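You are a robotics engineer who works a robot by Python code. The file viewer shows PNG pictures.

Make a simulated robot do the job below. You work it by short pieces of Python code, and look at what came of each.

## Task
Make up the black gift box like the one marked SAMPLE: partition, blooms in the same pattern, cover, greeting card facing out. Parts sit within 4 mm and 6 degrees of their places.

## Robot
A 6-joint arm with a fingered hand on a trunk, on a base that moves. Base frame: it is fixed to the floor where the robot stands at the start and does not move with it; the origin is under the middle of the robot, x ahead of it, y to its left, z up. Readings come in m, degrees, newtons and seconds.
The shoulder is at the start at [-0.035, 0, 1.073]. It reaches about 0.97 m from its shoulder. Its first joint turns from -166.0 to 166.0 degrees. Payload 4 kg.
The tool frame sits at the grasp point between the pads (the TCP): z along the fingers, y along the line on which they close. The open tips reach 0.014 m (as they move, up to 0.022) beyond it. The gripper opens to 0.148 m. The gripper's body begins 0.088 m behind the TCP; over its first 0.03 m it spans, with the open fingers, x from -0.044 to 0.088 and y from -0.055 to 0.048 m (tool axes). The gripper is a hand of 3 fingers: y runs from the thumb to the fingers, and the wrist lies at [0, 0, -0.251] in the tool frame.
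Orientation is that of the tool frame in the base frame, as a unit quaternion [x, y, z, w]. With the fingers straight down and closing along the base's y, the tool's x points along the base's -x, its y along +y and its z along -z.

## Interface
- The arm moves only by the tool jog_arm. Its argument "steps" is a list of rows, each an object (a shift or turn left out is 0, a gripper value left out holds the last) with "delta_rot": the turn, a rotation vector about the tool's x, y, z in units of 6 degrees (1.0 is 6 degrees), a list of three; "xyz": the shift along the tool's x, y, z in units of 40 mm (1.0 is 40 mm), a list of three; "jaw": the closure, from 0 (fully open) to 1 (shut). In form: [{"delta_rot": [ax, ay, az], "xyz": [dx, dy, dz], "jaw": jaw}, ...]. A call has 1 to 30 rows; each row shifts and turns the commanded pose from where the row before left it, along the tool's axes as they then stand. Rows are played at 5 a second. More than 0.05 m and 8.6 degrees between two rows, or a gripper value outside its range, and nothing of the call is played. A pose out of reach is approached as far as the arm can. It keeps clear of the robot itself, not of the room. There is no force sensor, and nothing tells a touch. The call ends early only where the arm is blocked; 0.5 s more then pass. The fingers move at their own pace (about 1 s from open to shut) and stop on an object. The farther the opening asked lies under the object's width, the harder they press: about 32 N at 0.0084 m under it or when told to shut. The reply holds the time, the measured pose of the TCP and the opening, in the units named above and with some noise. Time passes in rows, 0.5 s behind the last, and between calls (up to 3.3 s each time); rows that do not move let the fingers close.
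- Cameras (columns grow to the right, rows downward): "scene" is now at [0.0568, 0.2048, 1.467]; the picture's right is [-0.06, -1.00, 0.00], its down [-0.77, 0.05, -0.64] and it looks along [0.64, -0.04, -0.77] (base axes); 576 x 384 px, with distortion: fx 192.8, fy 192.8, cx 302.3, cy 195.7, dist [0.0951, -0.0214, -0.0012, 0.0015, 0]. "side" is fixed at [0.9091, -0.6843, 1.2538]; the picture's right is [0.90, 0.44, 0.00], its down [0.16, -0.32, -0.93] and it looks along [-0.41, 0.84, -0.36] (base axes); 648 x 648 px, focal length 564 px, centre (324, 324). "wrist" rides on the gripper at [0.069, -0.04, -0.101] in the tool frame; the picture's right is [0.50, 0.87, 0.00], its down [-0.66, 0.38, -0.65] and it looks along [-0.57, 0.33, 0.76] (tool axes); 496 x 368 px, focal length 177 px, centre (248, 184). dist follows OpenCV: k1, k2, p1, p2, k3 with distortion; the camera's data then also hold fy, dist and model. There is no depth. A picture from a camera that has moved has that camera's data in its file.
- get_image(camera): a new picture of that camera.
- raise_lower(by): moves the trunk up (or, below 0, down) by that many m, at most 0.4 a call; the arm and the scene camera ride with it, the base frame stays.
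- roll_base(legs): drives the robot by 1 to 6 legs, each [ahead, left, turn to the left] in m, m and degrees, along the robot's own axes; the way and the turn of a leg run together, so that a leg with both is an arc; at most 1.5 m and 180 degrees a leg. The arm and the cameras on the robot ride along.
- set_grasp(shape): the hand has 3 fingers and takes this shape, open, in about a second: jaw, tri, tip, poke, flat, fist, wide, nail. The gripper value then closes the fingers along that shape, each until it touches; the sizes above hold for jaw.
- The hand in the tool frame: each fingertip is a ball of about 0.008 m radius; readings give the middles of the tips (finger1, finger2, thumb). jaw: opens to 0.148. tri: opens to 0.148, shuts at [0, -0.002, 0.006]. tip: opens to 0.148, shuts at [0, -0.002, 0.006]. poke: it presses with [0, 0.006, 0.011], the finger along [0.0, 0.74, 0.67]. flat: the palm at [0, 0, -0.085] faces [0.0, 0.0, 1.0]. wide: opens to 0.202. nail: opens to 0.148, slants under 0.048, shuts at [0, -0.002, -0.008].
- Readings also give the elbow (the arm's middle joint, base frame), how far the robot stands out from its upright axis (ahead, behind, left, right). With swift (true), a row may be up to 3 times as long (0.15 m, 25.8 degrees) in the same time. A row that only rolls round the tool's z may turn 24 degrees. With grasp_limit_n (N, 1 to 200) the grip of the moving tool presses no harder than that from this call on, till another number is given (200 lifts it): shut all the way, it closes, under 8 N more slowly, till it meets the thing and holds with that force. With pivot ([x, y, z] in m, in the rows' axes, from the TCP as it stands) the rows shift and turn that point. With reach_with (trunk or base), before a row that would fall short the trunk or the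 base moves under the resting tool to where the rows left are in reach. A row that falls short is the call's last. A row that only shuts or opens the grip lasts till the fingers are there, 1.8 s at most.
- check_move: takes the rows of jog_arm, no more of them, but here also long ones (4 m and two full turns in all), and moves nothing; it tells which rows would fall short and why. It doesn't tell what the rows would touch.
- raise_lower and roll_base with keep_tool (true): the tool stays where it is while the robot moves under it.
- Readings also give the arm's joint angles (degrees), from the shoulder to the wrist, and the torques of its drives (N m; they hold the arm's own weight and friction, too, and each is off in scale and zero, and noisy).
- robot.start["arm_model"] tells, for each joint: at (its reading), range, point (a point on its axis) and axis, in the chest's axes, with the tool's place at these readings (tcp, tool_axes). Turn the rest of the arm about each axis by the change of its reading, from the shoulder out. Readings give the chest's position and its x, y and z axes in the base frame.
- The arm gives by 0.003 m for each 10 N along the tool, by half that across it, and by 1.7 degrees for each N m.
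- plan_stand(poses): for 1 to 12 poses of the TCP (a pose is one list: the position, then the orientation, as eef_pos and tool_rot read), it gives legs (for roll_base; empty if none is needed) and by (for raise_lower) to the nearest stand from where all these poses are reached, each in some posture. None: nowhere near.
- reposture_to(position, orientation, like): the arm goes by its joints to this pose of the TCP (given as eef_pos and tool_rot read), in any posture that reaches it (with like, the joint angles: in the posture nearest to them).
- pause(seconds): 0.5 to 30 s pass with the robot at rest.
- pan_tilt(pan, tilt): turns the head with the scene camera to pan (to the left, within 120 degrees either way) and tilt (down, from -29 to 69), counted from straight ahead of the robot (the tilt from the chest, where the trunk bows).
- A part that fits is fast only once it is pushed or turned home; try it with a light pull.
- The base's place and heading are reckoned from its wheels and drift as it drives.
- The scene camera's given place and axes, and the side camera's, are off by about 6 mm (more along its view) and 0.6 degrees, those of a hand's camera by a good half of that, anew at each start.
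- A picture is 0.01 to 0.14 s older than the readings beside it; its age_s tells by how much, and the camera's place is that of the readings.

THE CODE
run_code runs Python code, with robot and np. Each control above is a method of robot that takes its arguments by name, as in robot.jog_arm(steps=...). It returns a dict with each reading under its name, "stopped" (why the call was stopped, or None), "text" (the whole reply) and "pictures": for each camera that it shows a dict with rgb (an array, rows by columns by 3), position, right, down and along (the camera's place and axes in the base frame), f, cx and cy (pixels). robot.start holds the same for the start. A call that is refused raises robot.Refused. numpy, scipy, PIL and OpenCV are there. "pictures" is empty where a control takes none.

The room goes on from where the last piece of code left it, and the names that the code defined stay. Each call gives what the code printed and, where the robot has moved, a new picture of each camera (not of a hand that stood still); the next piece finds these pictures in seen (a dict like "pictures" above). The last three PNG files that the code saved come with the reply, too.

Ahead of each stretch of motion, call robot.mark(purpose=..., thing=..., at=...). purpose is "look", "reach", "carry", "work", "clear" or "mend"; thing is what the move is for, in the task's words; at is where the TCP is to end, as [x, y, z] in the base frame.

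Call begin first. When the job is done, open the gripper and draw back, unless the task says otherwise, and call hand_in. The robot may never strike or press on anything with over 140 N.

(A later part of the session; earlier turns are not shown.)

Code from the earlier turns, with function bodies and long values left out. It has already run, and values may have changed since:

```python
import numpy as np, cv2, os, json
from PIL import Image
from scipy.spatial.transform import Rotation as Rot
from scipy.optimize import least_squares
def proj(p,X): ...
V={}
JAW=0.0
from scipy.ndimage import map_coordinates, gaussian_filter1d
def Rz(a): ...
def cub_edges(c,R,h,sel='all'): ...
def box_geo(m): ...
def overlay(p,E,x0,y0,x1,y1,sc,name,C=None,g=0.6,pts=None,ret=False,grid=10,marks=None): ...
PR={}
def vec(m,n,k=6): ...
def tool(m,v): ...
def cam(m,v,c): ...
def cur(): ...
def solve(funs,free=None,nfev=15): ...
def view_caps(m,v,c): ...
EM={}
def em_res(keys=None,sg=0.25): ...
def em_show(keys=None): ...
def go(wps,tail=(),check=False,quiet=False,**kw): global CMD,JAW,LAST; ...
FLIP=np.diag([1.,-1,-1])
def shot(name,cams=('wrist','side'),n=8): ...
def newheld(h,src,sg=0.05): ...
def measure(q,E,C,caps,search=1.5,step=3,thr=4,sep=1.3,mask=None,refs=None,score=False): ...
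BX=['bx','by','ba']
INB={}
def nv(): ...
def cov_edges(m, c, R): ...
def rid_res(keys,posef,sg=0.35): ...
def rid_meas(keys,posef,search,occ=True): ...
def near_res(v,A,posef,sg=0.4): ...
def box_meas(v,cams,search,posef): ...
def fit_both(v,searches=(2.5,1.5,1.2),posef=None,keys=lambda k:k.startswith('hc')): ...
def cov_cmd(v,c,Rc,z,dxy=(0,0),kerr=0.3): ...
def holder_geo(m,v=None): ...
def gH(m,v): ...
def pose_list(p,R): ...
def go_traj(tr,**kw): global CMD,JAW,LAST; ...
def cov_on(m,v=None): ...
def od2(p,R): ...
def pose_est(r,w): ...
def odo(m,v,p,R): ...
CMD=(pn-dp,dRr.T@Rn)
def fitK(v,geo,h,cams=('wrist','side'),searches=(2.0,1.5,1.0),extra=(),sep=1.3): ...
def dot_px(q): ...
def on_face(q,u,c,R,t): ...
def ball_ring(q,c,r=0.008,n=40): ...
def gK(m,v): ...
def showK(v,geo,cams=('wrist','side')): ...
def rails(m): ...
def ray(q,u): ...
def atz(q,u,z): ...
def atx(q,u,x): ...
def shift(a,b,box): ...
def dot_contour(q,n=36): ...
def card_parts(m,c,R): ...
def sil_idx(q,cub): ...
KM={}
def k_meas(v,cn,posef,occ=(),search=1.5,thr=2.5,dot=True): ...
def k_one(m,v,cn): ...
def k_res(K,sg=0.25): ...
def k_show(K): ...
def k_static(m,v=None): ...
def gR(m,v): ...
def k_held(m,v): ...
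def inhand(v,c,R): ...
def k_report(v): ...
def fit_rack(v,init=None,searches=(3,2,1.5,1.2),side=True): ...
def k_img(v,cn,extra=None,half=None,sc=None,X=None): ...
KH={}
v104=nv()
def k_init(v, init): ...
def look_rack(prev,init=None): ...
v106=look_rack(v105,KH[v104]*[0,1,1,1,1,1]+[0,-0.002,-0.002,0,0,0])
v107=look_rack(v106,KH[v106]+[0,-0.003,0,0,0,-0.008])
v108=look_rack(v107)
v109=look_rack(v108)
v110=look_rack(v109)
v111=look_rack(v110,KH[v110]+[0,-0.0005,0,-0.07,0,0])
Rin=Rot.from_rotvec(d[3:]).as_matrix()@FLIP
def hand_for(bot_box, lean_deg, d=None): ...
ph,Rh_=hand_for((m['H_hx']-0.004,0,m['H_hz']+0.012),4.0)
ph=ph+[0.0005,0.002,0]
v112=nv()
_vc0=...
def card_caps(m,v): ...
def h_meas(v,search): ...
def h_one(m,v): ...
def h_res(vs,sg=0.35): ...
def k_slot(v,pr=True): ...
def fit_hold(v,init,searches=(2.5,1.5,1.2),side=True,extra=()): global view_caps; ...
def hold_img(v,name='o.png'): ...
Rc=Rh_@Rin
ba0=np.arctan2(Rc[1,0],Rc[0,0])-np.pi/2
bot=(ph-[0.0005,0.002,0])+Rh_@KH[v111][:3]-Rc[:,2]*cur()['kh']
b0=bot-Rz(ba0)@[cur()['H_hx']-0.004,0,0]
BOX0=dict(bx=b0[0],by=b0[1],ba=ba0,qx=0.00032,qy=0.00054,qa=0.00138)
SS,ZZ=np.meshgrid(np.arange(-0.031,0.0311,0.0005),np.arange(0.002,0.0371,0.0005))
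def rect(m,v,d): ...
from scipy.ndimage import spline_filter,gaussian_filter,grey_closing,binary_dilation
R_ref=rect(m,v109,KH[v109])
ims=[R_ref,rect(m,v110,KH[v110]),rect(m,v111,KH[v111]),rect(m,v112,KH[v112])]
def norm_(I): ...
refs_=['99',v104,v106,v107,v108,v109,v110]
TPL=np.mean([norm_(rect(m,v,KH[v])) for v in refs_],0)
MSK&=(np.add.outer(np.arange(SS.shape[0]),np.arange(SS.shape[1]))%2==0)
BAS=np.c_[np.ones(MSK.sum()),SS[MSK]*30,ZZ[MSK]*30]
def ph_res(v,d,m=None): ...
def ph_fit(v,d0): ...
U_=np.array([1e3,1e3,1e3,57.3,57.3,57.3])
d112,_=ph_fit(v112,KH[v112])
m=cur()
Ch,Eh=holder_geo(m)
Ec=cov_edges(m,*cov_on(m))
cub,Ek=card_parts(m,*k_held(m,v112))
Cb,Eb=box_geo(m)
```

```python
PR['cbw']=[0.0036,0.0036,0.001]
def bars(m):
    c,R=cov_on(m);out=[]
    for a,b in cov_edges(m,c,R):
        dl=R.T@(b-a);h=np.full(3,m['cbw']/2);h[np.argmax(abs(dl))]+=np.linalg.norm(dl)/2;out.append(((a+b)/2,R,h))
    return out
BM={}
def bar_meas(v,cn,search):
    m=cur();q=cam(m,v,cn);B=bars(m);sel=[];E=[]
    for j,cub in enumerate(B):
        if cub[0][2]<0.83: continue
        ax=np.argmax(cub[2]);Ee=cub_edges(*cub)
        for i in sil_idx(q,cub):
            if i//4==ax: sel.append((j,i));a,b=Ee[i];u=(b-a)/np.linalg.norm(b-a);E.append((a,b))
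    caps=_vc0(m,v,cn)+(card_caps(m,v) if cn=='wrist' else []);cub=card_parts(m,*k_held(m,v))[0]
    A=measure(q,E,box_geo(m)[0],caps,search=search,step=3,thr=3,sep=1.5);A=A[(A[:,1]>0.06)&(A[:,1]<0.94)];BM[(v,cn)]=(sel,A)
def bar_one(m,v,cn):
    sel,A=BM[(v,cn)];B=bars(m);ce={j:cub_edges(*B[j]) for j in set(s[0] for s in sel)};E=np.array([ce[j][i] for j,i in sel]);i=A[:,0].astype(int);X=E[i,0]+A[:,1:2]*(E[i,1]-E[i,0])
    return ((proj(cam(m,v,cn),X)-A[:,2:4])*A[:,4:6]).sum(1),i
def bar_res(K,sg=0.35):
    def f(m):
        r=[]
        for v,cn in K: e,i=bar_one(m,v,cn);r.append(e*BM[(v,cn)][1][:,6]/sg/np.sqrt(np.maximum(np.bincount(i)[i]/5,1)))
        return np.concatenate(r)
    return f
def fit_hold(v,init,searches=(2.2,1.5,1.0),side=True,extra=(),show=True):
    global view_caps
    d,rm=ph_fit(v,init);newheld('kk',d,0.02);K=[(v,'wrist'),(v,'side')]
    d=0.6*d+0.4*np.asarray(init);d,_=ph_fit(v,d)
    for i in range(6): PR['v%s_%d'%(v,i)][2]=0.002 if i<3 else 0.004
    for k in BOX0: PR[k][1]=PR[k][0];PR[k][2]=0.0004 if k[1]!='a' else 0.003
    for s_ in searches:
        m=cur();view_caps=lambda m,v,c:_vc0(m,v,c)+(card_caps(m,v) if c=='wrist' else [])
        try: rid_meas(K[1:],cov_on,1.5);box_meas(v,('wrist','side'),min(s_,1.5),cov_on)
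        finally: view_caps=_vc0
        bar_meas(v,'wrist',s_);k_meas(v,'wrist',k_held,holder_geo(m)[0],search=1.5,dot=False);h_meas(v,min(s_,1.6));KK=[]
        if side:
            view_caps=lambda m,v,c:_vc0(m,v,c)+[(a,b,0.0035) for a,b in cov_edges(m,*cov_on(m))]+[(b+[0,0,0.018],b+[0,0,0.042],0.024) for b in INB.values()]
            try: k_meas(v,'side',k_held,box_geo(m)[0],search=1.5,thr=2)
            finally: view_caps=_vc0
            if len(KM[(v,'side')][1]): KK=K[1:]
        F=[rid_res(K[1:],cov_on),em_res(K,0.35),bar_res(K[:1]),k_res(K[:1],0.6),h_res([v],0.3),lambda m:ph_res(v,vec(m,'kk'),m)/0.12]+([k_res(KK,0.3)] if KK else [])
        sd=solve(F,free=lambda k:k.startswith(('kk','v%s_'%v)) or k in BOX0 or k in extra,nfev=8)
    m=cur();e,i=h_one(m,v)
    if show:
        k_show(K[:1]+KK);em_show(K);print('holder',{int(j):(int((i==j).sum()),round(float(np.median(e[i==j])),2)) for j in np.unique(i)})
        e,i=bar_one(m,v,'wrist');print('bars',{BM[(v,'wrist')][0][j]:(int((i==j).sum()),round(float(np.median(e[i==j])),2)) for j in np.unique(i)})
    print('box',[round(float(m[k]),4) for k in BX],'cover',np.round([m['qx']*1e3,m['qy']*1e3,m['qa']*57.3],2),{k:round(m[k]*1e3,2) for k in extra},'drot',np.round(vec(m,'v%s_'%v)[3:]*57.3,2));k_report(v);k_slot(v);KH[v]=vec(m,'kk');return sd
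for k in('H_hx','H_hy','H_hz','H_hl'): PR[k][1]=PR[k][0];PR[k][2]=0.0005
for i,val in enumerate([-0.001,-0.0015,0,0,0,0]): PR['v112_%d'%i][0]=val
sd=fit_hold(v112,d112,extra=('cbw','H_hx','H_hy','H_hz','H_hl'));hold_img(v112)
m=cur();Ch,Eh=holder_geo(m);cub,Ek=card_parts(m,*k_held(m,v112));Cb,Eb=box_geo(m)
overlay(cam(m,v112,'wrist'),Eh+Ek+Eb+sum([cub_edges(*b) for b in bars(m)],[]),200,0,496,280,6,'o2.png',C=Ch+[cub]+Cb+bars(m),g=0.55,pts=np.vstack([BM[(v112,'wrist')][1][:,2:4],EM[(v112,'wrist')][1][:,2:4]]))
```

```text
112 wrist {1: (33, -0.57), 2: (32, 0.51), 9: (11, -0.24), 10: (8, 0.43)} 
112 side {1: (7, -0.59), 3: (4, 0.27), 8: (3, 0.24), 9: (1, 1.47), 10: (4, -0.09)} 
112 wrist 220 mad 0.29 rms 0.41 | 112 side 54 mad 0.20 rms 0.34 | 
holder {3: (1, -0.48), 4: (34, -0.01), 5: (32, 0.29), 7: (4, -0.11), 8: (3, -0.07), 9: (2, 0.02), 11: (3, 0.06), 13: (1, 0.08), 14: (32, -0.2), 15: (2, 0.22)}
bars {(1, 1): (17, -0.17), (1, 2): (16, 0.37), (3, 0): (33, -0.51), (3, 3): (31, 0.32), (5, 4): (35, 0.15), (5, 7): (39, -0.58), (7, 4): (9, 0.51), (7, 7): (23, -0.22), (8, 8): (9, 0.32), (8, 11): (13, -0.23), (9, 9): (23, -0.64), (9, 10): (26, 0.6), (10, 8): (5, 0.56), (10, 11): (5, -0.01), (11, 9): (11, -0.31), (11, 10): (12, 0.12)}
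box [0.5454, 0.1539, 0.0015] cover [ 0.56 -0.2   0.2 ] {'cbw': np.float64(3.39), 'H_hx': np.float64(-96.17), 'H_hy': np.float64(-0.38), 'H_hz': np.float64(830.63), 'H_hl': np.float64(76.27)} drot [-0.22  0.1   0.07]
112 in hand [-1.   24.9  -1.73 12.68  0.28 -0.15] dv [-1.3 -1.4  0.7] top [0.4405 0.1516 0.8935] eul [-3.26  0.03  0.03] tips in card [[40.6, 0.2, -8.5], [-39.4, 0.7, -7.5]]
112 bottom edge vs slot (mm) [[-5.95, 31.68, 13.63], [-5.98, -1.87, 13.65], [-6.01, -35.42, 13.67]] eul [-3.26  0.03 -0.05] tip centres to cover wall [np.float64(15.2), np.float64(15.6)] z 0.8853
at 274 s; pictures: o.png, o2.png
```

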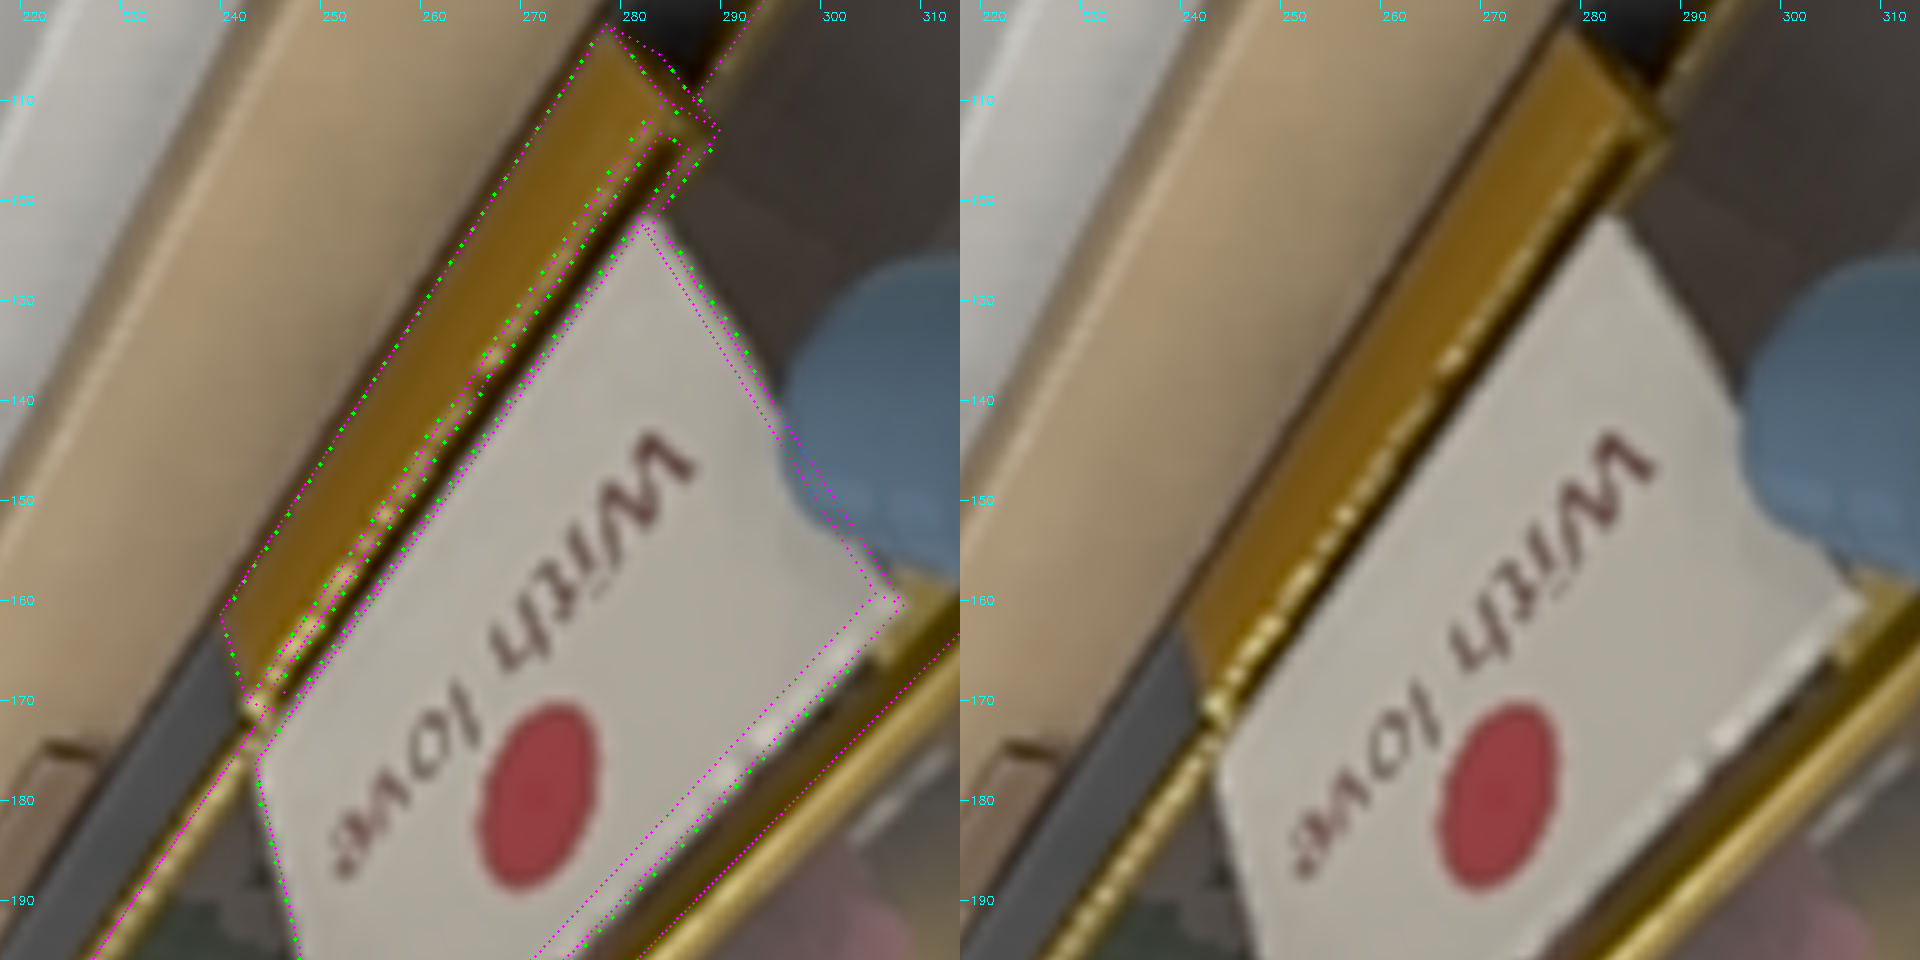

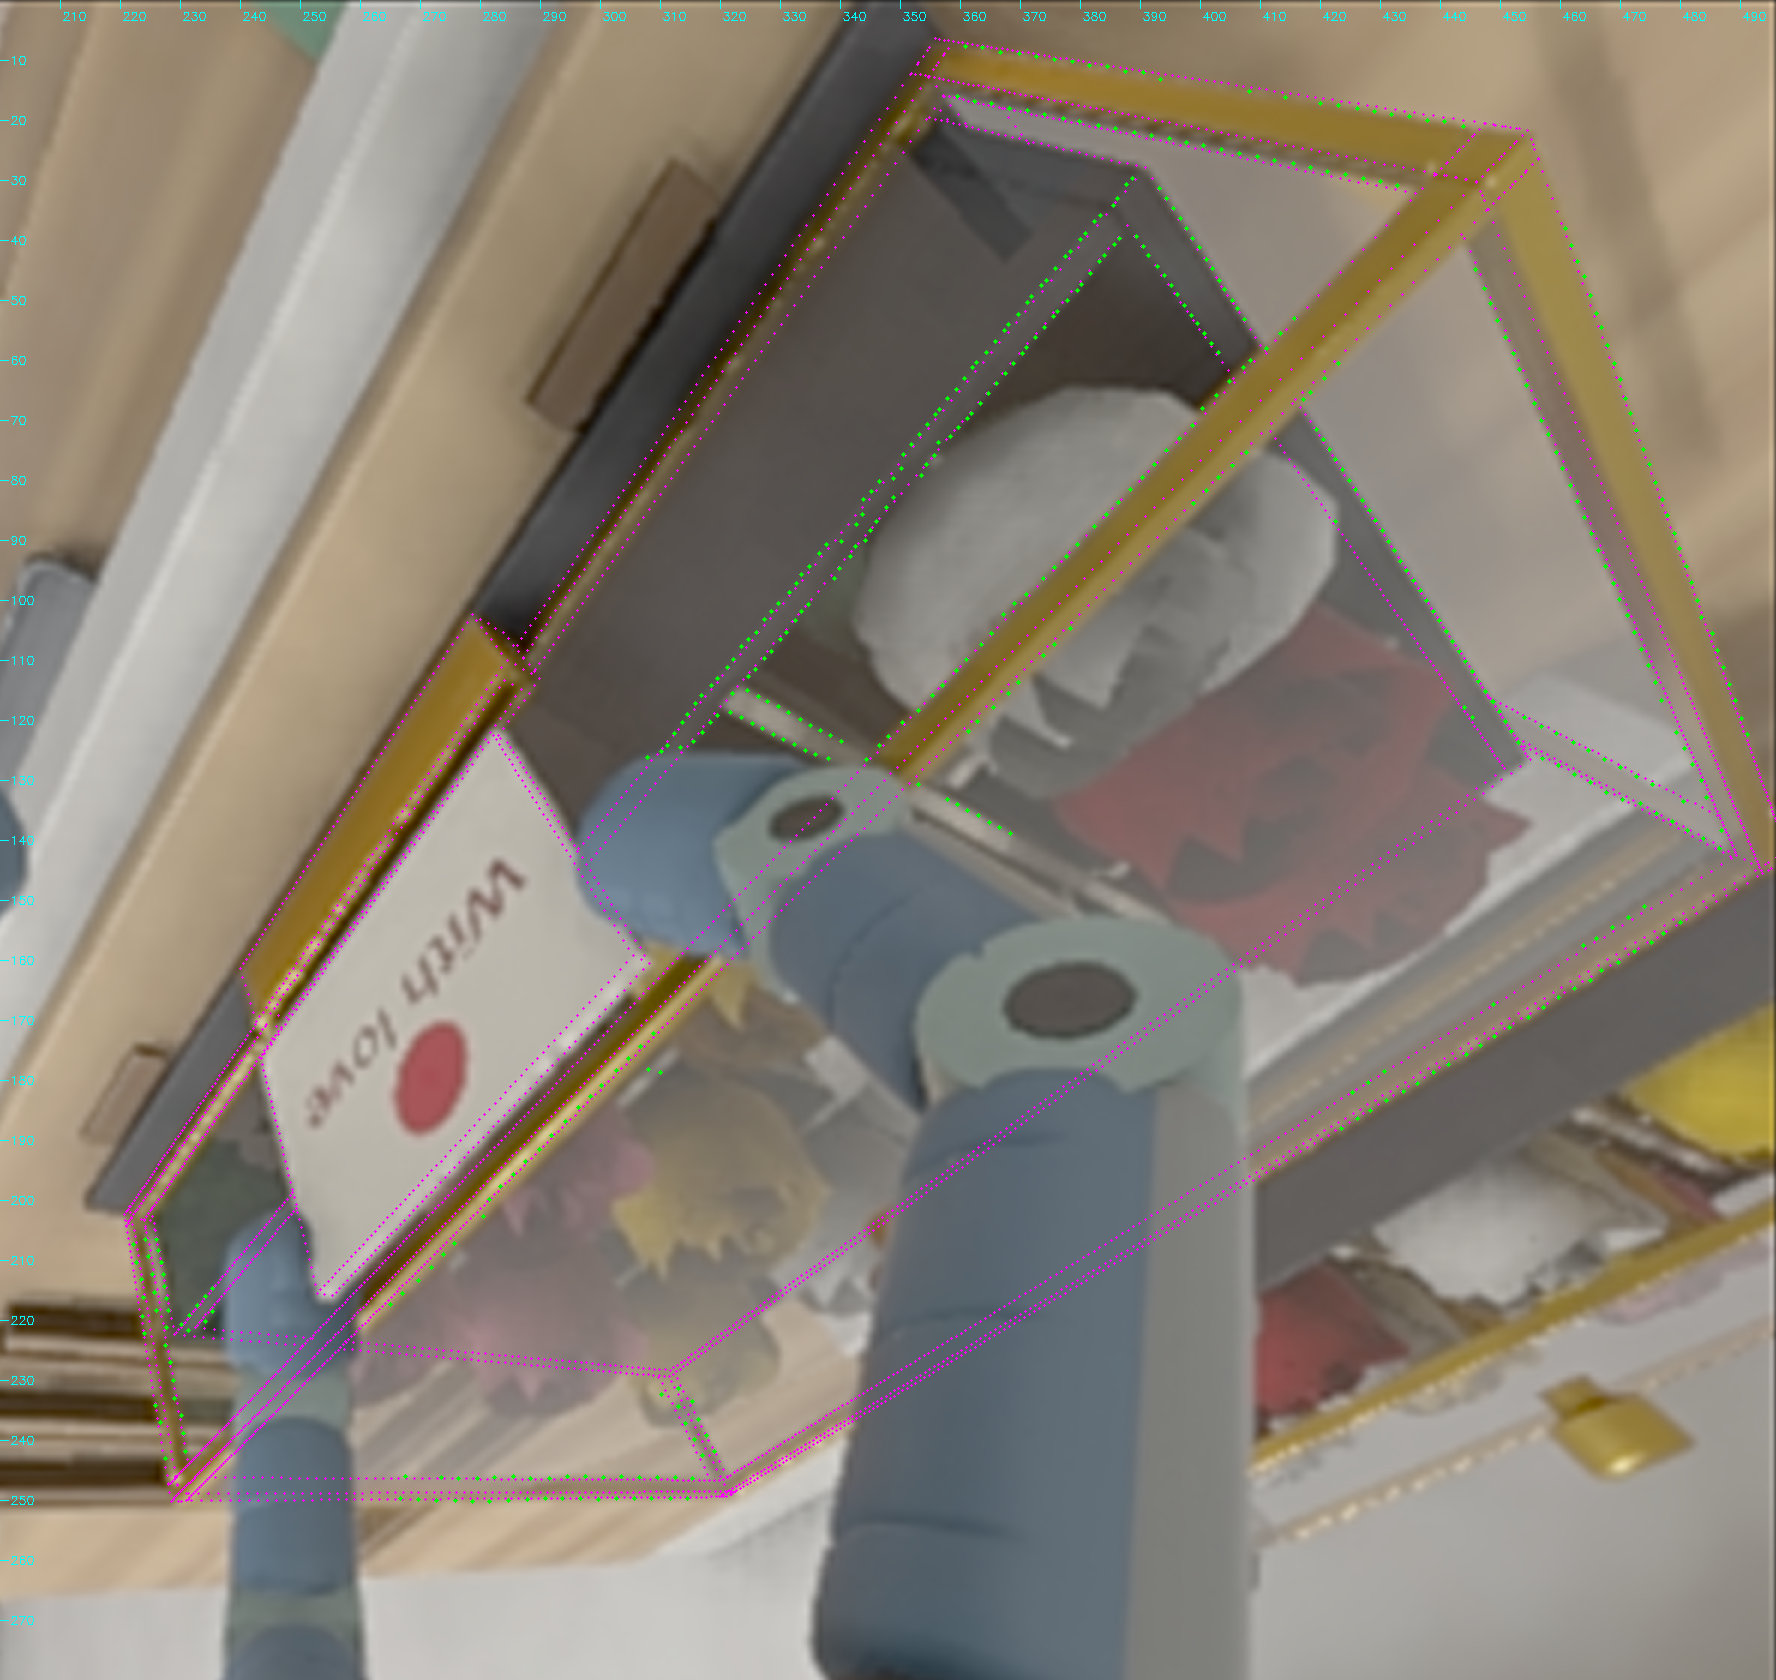

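```python
def to_slot(v,x,h,y=0.0):
    P=k_slot(v,False);return V[v]['cmd'][0]+Rz(cur()['ba'])@(np.array([x,y,h])*1e-3-P[1])
def look_hold(prev,**kw):
    v=nv();shot(v,('wrist','side'),n=12)
    p1,_=tool(cur(),prev);dd=0.5*(p1+V[v]['cmd'][0]-V[prev]['cmd'][0]-V[v]['pose'][0])+0.5*vec(cur(),'v%s_'%prev)[:3]
    for i in range(6): PR['v%s_%d'%(v,i)][0]=dd[i] if i<3 else PR['v%s_%d'%(prev,i)][0]
    fit_hold(v,KH[prev],**kw);hold_img(v);print('dot',dot_px(cam(cur(),v,'wrist')));return v
pg=to_slot(v112,-1.4,2.6);print(pg-CMD[0])
robot.mark(purpose='carry',thing='greeting card',at=[float(x) for x in pg])
go([dict(p=pg,v=0.005)])
v113=look_hold(v112)
```

```text
[ 0.0046  0.0019 -0.0111]
3 rows t 275.4 tcp [0.4219 0.1557 0.8726] err [-1.8 -1.6 -0.5] rerr [-0.15 -0.02 -0.2 ] jaw 0.5 w 0.0742 [[0.04, 0.0222, 0.0063], [-0.0404, 0.0227, 0.0056], [0.0, -0.0443, 0.0067]] q [-5.3, 7.7, 0.0, 140.3, -19.7, 6.7, 24.0] tq [0.24, -12.1, 0.12, -3.65, -0.01, -0.31, -0.01]
113 wrist {1: (33, -0.49), 2: (31, 0.14), 9: (12, -0.09), 10: (7, 0.01)} 
113 side {1: (7, -0.29), 3: (4, 0.49), 8: (2, 0.3), 10: (2, 0.11)} 
113 wrist 161 mad 0.25 rms 0.45 | 113 side 54 mad 0.21 rms 0.36 | 
holder {3: (1, -0.5), 4: (35, 0.02), 7: (1, -0.21), 8: (3, -0.03), 9: (4, 0.14), 11: (4, -0.38), 13: (1, 0.13)}
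bars {(1, 1): (17, -0.17), (1, 2): (15, 0.21), (3, 0): (28, -0.51), (3, 3): (15, 0.41), (5, 4): (58, 0.22), (5, 7): (45, -0.45), (7, 4): (14, 0.97), (7, 7): (26, -0.34), (8, 8): (11, 0.27), (8, 11): (11, 0.01), (9, 9): (30, -0.46), (9, 10): (25, 0.75), (10, 8): (3, 0.53), (10, 11): (3, 0.08), (11, 9): (12, -0.28), (11, 10): (10, -0.06)}
box [0.5453, 0.1542, 0.0013] cover [ 0.57 -0.31  0.22] {} drot [-0.22  0.1   0.01]
113 in hand [-0.45 24.9  -1.19 12.61  0.53 -0.38] dv [-1.  -1.7  1. ] top [0.4445 0.1535 0.8816] eul [-3.38 -0.21  0.33] tips in card [[40.4, 0.7, -8.2], [-40.0, 1.0, -6.8]]
113 bottom edge vs slot (mm) [[-1.91, 33.57, 1.97], [-1.76, 0.01, 1.85], [-1.61, -33.54, 1.72]] eul [-3.38 -0.21  0.25] tip centres to cover wall [np.float64(11.3), np.float64(11.6)] z 0.874
dot (array([272.3053, 178.7468]), np.float64(154.43097550964563))
at 275 s; pictures: scene, wrist, side, o.png
```

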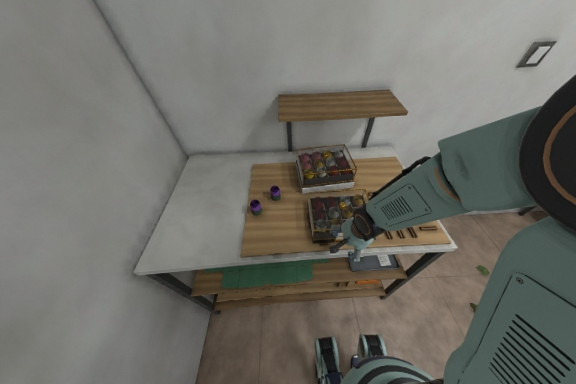

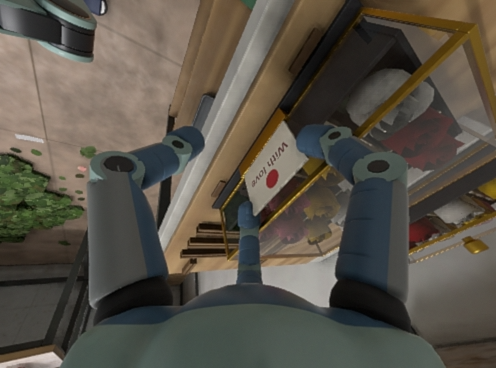

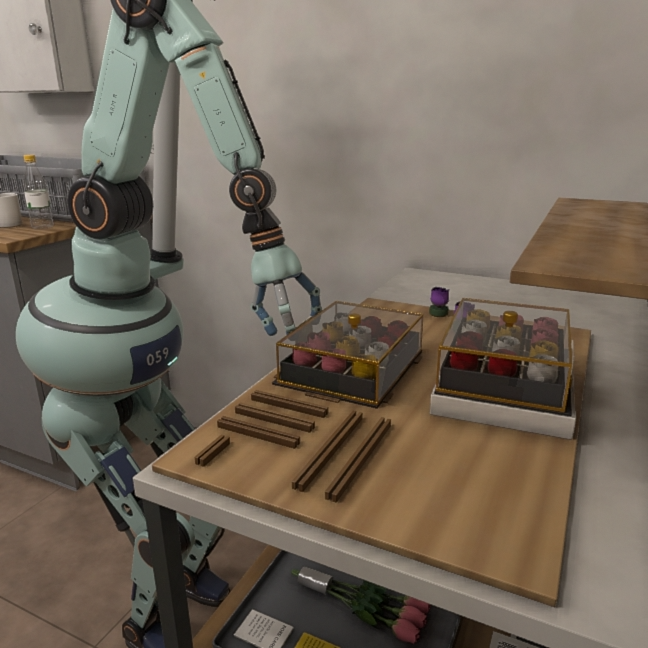

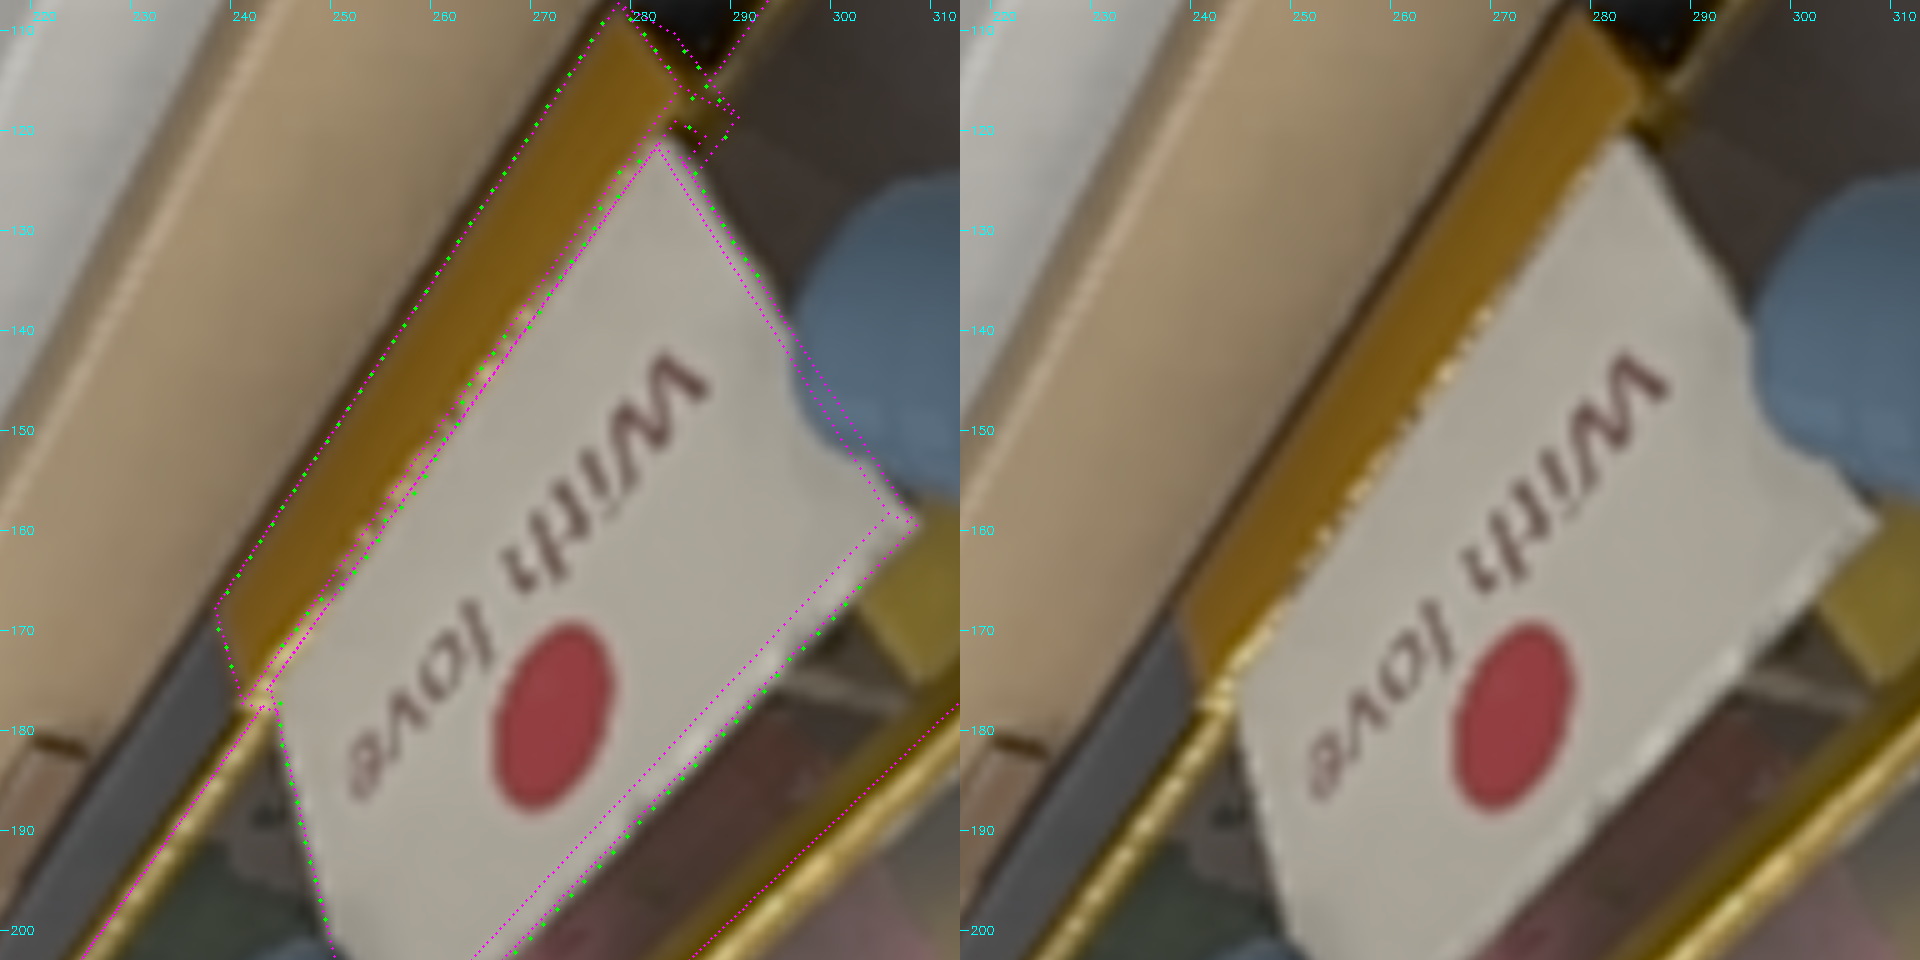

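```python
pg=to_slot(v113,0.15,1.4);print(pg-CMD[0]);Rg=Rz(np.radians(-0.12))@CMD[1]
robot.mark(purpose='carry',thing='greeting card',at=[float(x) for x in pg])
go([dict(p=pg,R=Rg,v=0.003)])
v114=look_hold(v113)
```

```text
[ 0.0019 -0.     -0.0004]
1 rows t 276.2 tcp [0.4239 0.1557 0.8712] err [-1.7 -1.5 -1.5] rerr [-0.21 -0.09 -0.02] jaw 0.5 w 0.0738 [[0.04, 0.0222, 0.0063], [-0.0394, 0.0224, 0.006], [0.0, -0.0443, 0.0067]] q [-5.4, 8.1, 0.0, 140.0, -20.3, 6.6, 24.5] tq [0.64, -11.21, 0.22, -3.65, 0.14, -0.45, 0.03]
114 wrist {1: (33, -0.59), 2: (32, 0.76), 9: (11, -0.12), 10: (8, 0.28)} 
114 side {3: (6, -0.62), 9: (1, 1.25), 10: (2, 0.36)} 
114 wrist 158 mad 0.17 rms 0.42 | 114 side 53 mad 0.18 rms 0.29 | 
holder {3: (2, -0.35), 4: (35, 0.09), 5: (1, 0.58), 7: (1, -0.33), 8: (3, 0.17), 9: (4, 0.1), 11: (2, -0.27)}
bars {(1, 1): (16, -0.14), (1, 2): (17, 0.27), (3, 0): (28, -0.58), (3, 3): (14, 0.5), (5, 4): (59, 0.14), (5, 7): (37, -0.2), (7, 4): (16, 0.89), (7, 7): (26, -0.35), (8, 8): (10, 0.29), (8, 11): (13, -0.02), (9, 9): (28, -0.65), (9, 10): (31, 0.71), (10, 8): (4, 0.52), (10, 11): (3, 0.03), (11, 9): (11, -0.24), (11, 10): (11, 0.14)}
box [0.5456, 0.1542, 0.0016] cover [ 0.9  -0.33  0.17] {} drot [-0.17  0.08  0.01]
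114 in hand [ 0.05 24.78 -1.45 14.76 -0.13  0.18] dv [-0.6 -1.3  1.1] top [0.4467 0.1544 0.8805] eul [-1.33  0.35 -0.26] tips in card [[40.0, 0.6, -8.1], [-39.4, 0.3, -7.9]]
114 bottom edge vs slot (mm) [[-1.35, 33.99, 0.47], [-1.56, 0.44, 0.67], [-1.77, -33.11, 0.87]] eul [-1.33  0.35 -0.36] tip centres to cover wall [np.float64(9.5), np.float64(9.7)] z 0.8727
dot (array([272.0216, 178.5119]), np.float64(164.75813257111747))
at 276 s; pictures: scene, wrist, side, o.png
```

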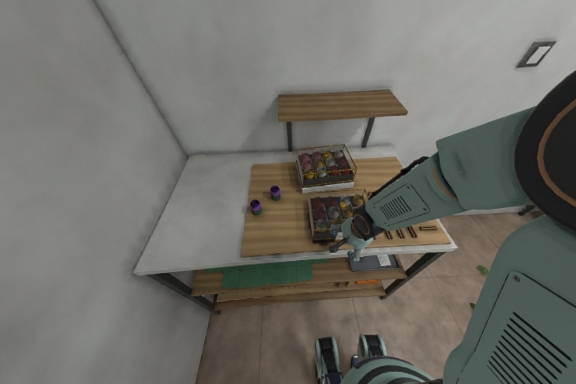

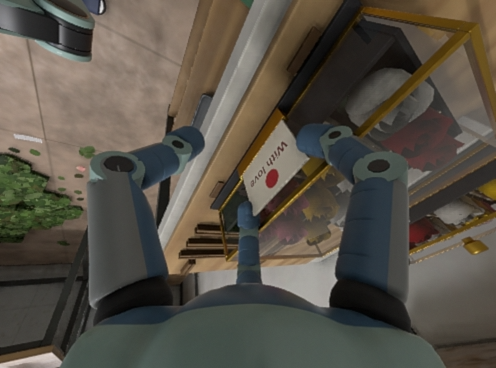

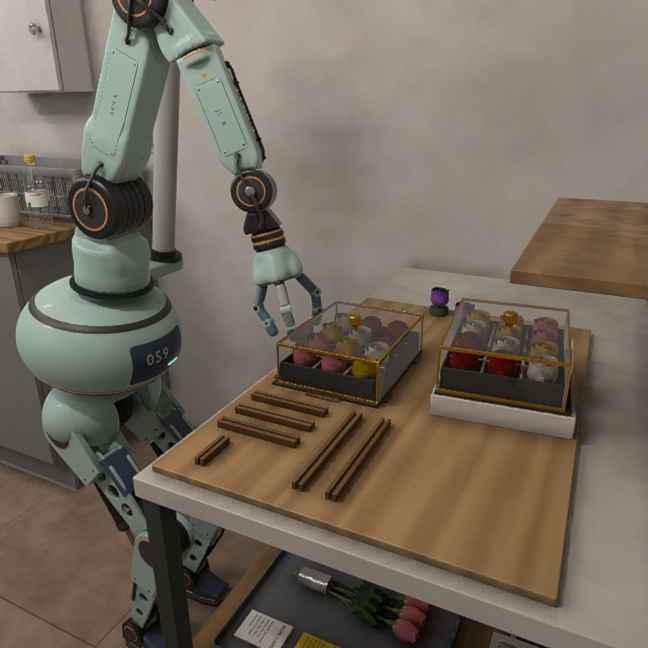

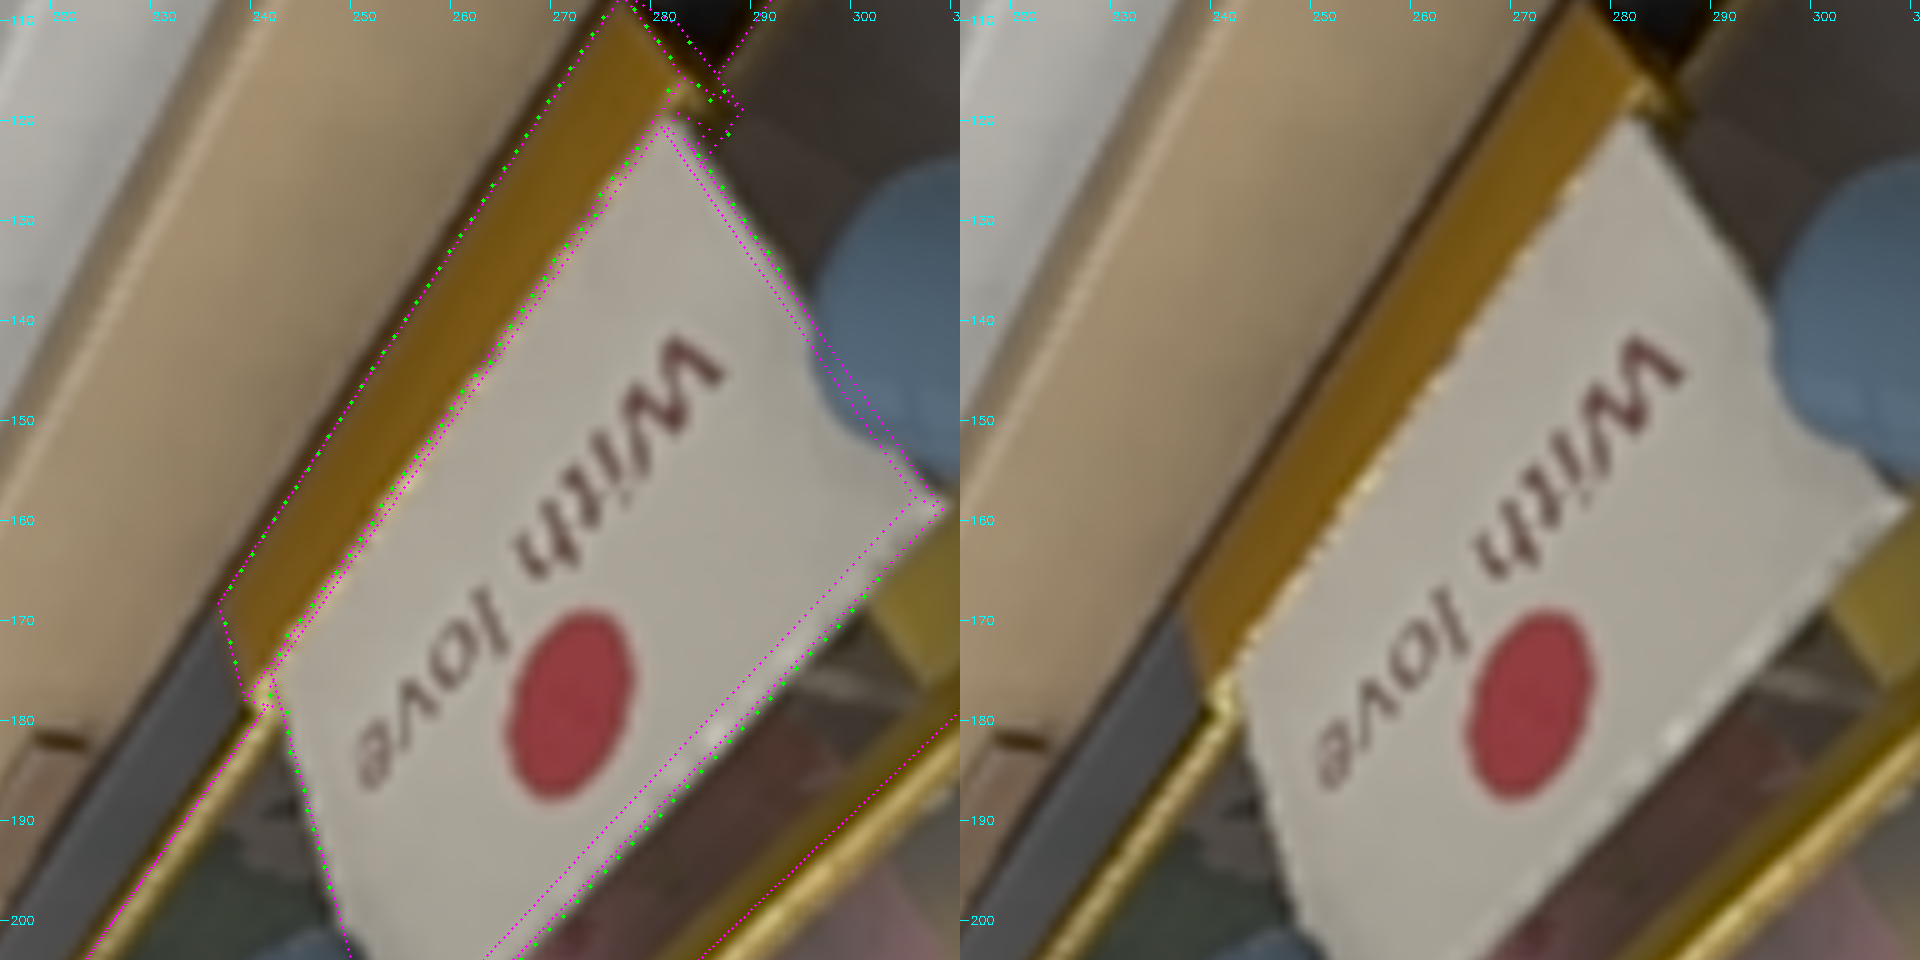

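```python
PR['kh'][0]=0.0499;PR['kl'][0]=0.0677
p0=CMD[0].copy();pg=p0+[-0.0024,0,0.0030]
robot.mark(purpose='mend',thing='greeting card',at=[float(x) for x in pg])
a=p0+[-0.0024,0,-0.0002];R=CMD[1]
go_traj([(p0+[-0.0012,0,-0.0002],R,JAW),(a,R,JAW),(a,R,JAW),(a+[0,0,0.0016],R,JAW),(pg,R,JAW)])
KH[v114][3]-=0.04
v115=look_hold(v114)
```

```text
5 rows t 277.7 tcp [0.4218 0.1562 0.8758] err [-1.4 -1.   0.1] rerr [-0.17 -0.04 -0.12] [[0.0389, 0.0231, 0.0059], [-0.0399, 0.0228, 0.0058], [0.0, -0.0443, 0.0067]] [-5.5, 7.2, 0.0, 140.3, -19.2, 7.2, 23.6] None
115 wrist {1: (32, -0.53), 2: (32, -0.23), 9: (12, 0.08), 10: (7, -0.2)} 
115 side {1: (7, -0.58), 3: (6, 0.39), 8: (2, 0.26), 10: (3, 0.2)} 
115 wrist 174 mad 0.23 rms 0.42 | 115 side 54 mad 0.19 rms 0.37 | 
holder {3: (1, -0.73), 4: (34, -0.05), 5: (36, 0.21), 8: (3, 0.07), 9: (4, 0.06), 11: (3, -0.26), 13: (1, -0.01), 14: (14, 0.03)}
bars {(1, 1): (17, -0.17), (1, 2): (16, 0.22), (3, 0): (32, -0.49), (3, 3): (22, 0.18), (5, 4): (54, 0.24), (5, 7): (40, -0.41), (7, 4): (18, 0.89), (7, 7): (24, -0.4), (8, 8): (10, 0.24), (8, 11): (13, -0.21), (9, 9): (26, -0.6), (9, 10): (28, 0.71), (10, 8): (5, 0.47), (10, 11): (5, 0.24), (11, 9): (13, -0.23), (11, 10): (11, 0.1)}
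box [0.5453, 0.1543, 0.0014] cover [ 1.25 -0.35  0.15] {} drot [-0.17  0.12  0.01]
115 in hand [-0.53 25.11 -1.57 12.53  0.47  0.73] dv [-1.2 -1.6  0.4] top [0.4443 0.1541 0.8846] eul [-3.45 -0.37 -0.81] tips in card [[39.3, 0.8, -8.1], [-39.4, 0.2, -7.3]]
115 bottom edge vs slot (mm) [[-1.27, 34.43, 4.36], [-1.8, 0.59, 4.14], [-2.33, -33.26, 3.92]] eul [-3.45 -0.37 -0.89] tip centres to cover wall [np.float64(12.2), np.float64(12.5)] z 0.8766
dot (array([253.0448, 154.6653]), np.float64(279.20547493403694))
at 278 s; pictures: scene, wrist, side, o.png
```

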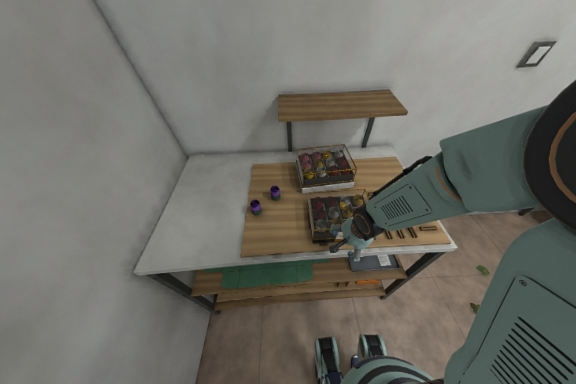

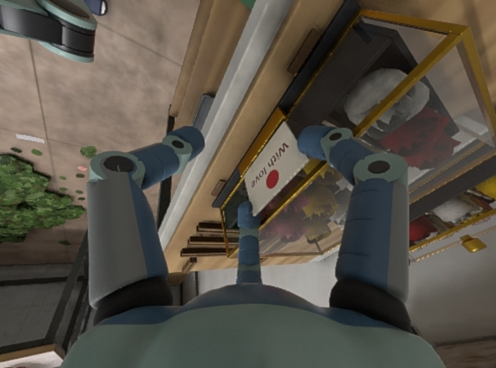

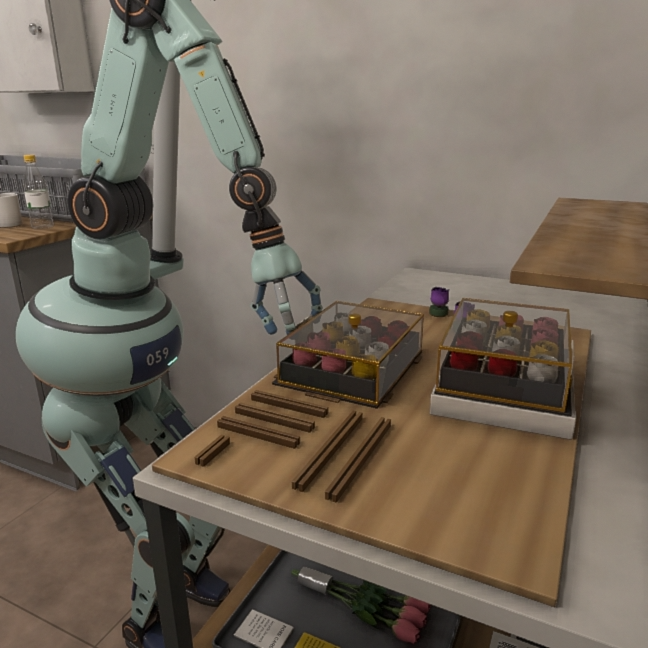

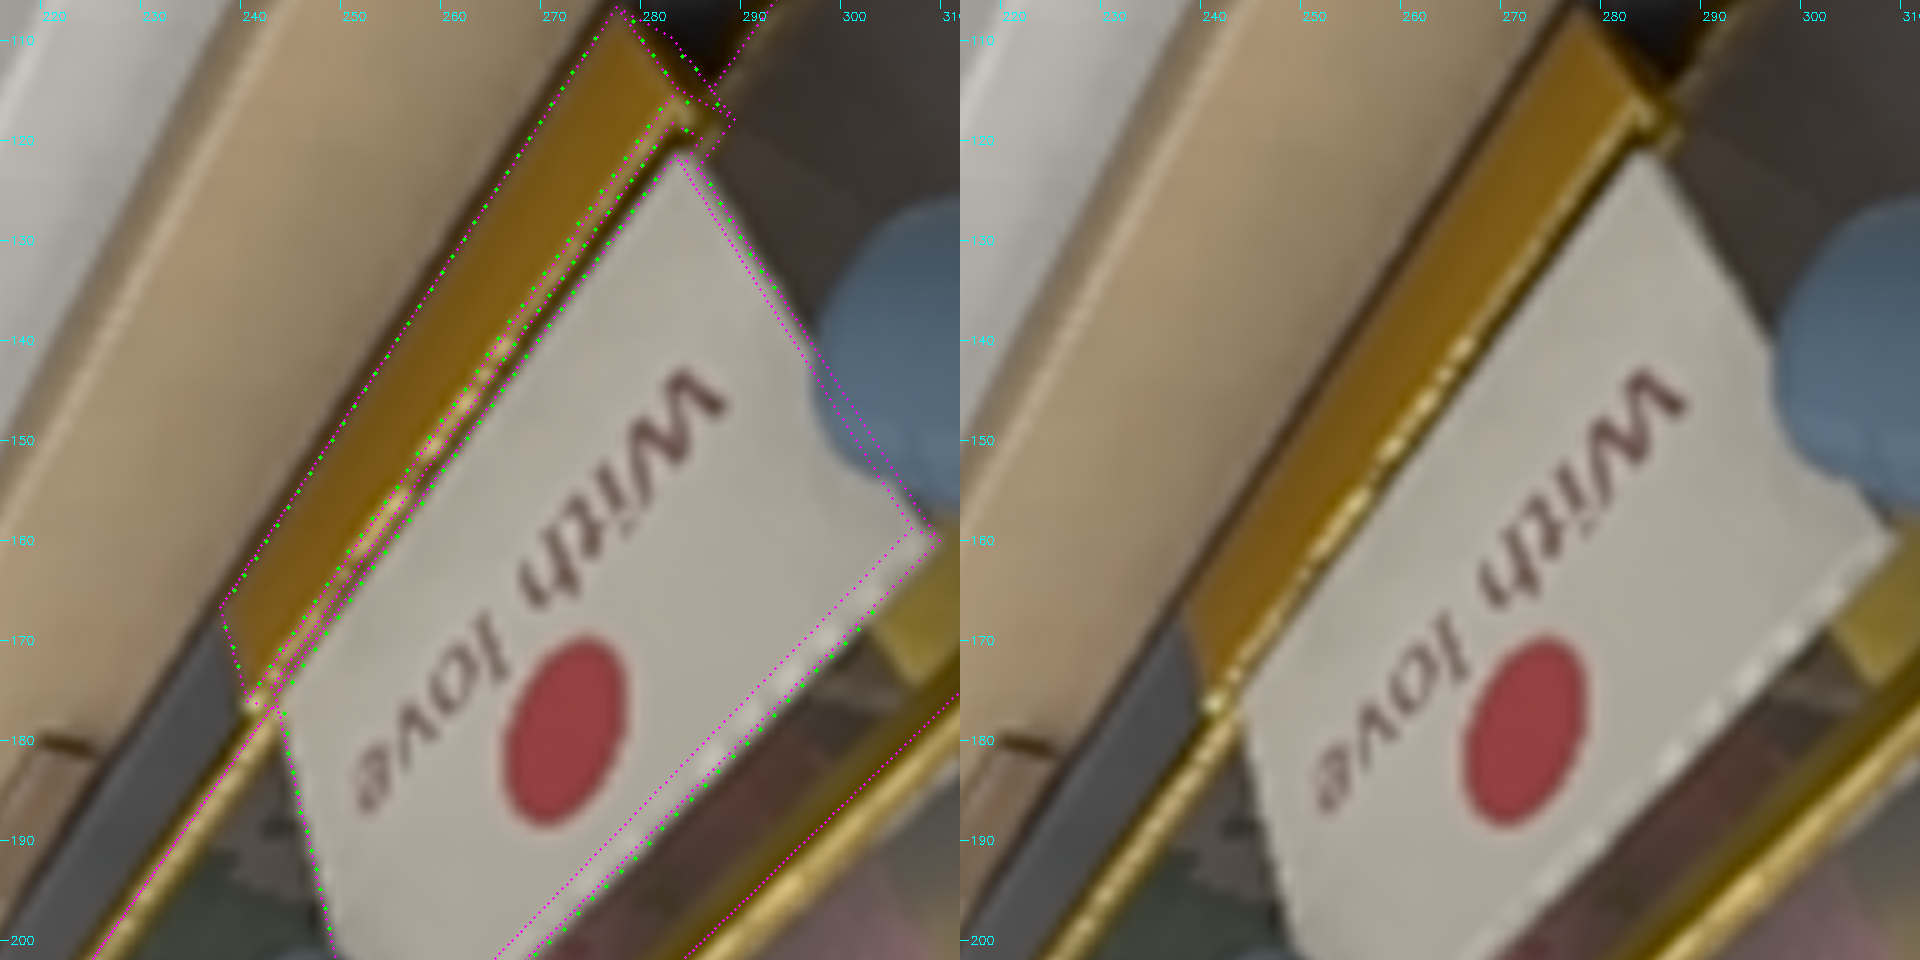

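```python
for a,b in[(v112,v113),(v113,v114),(v114,v115)]:
    A,B=V[a]['side'],V[b]['side'];print(a,b,'cover corner',shift(A,B,(368,350,388,372)),'far corner',shift(A,B,(412,306,430,324)),'box',shift(A,B,(362,390,394,410)))
m=cur();c,Rc=k_held(m,v115);b=c-Rc[:,2]*m['kh'];p,Rt=tool(m,v115);Q=Rz(np.radians(0.85))
pg=to_slot(v115,0.1,3.5)+(Q@(p-b)-(p-b));Rg=Q@CMD[1];print(pg-CMD[0])
robot.mark(purpose='carry',thing='greeting card',at=[float(x) for x in pg])
go_traj([((CMD[0]+pg)/2,Rz(np.radians(0.45))@CMD[1],JAW),(pg,Rg,JAW)])
KH[v115]=vec(cur(),'kk')
v116=look_hold(v115)
```

```text
112 113 cover corner [0. 0.] far corner [-0.   -0.01] box [ 0. -0.]
113 114 cover corner [0.   0.05] far corner [0.21 0.07] box [0.05 0.04]
114 115 cover corner [-0. -0.] far corner [0. 0.] box [-0.  0.]
[ 0.0019 -0.001  -0.0006]
2 rows t 278.5 tcp [0.4228 0.1552 0.8741] err [-2.3 -1.1 -0.9] rerr [-0.17 -0.08 -0.47] [[0.0389, 0.0231, 0.0059], [-0.0399, 0.0228, 0.0058], [0.0, -0.0443, 0.0067]] [-5.2, 7.5, 0.0, 140.1, -17.4, 6.9, 21.0] None
116 wrist {1: (33, -0.52), 2: (32, -0.26), 9: (11, -0.02), 10: (8, -0.22)} 
116 side {1: (7, -0.3), 3: (4, 0.76), 8: (2, 0.39), 9: (2, 1.22), 10: (2, 0.1)} 
116 wrist 169 mad 0.24 rms 0.43 | 116 side 54 mad 0.26 rms 0.38 | 
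holder {3: (2, -0.5), 4: (35, -0.07), 5: (36, 0.21), 7: (1, 0.05), 8: (3, -0.06), 9: (4, 0.15), 11: (3, -0.16), 13: (1, -0.09)}
bars {(1, 1): (17, -0.08), (1, 2): (17, 0.14), (3, 0): (31, -0.56), (3, 3): (20, 0.38), (5, 4): (58, 0.09), (5, 7): (36, -0.28), (7, 4): (16, 0.92), (7, 7): (24, -0.33), (8, 8): (12, 0.2), (8, 11): (13, -0.13), (9, 9): (26, -0.6), (9, 10): (28, 0.75), (10, 8): (3, 0.6), (10, 11): (5, -0.08), (11, 9): (12, -0.28), (11, 10): (12, 0.14)}
box [0.5452, 0.1544, 0.0011] cover [ 1.28 -0.31  0.14] {} drot [-0.21  0.18  0.02]
116 in hand [-0.5  24.93 -1.38 12.77  0.16 -0.12] dv [-1.3 -1.5  1. ] top [0.4451 0.1534 0.8834] eul [-3.2   0.12  0.49] tips in card [[39.4, 0.1, -7.6], [-39.4, 0.6, -7.4]]
116 bottom edge vs slot (mm) [[-1.4, 33.32, 2.84], [-1.15, -0.53, 2.91], [-0.9, -34.38, 2.98]] eul [-3.2   0.12  0.43] tip centres to cover wall [np.float64(11.6), np.float64(11.2)] z 0.8756
dot (array([272.2334, 179.0044]), np.float64(156.70264765784114))
at 279 s; pictures: scene, wrist, side, o.png
```

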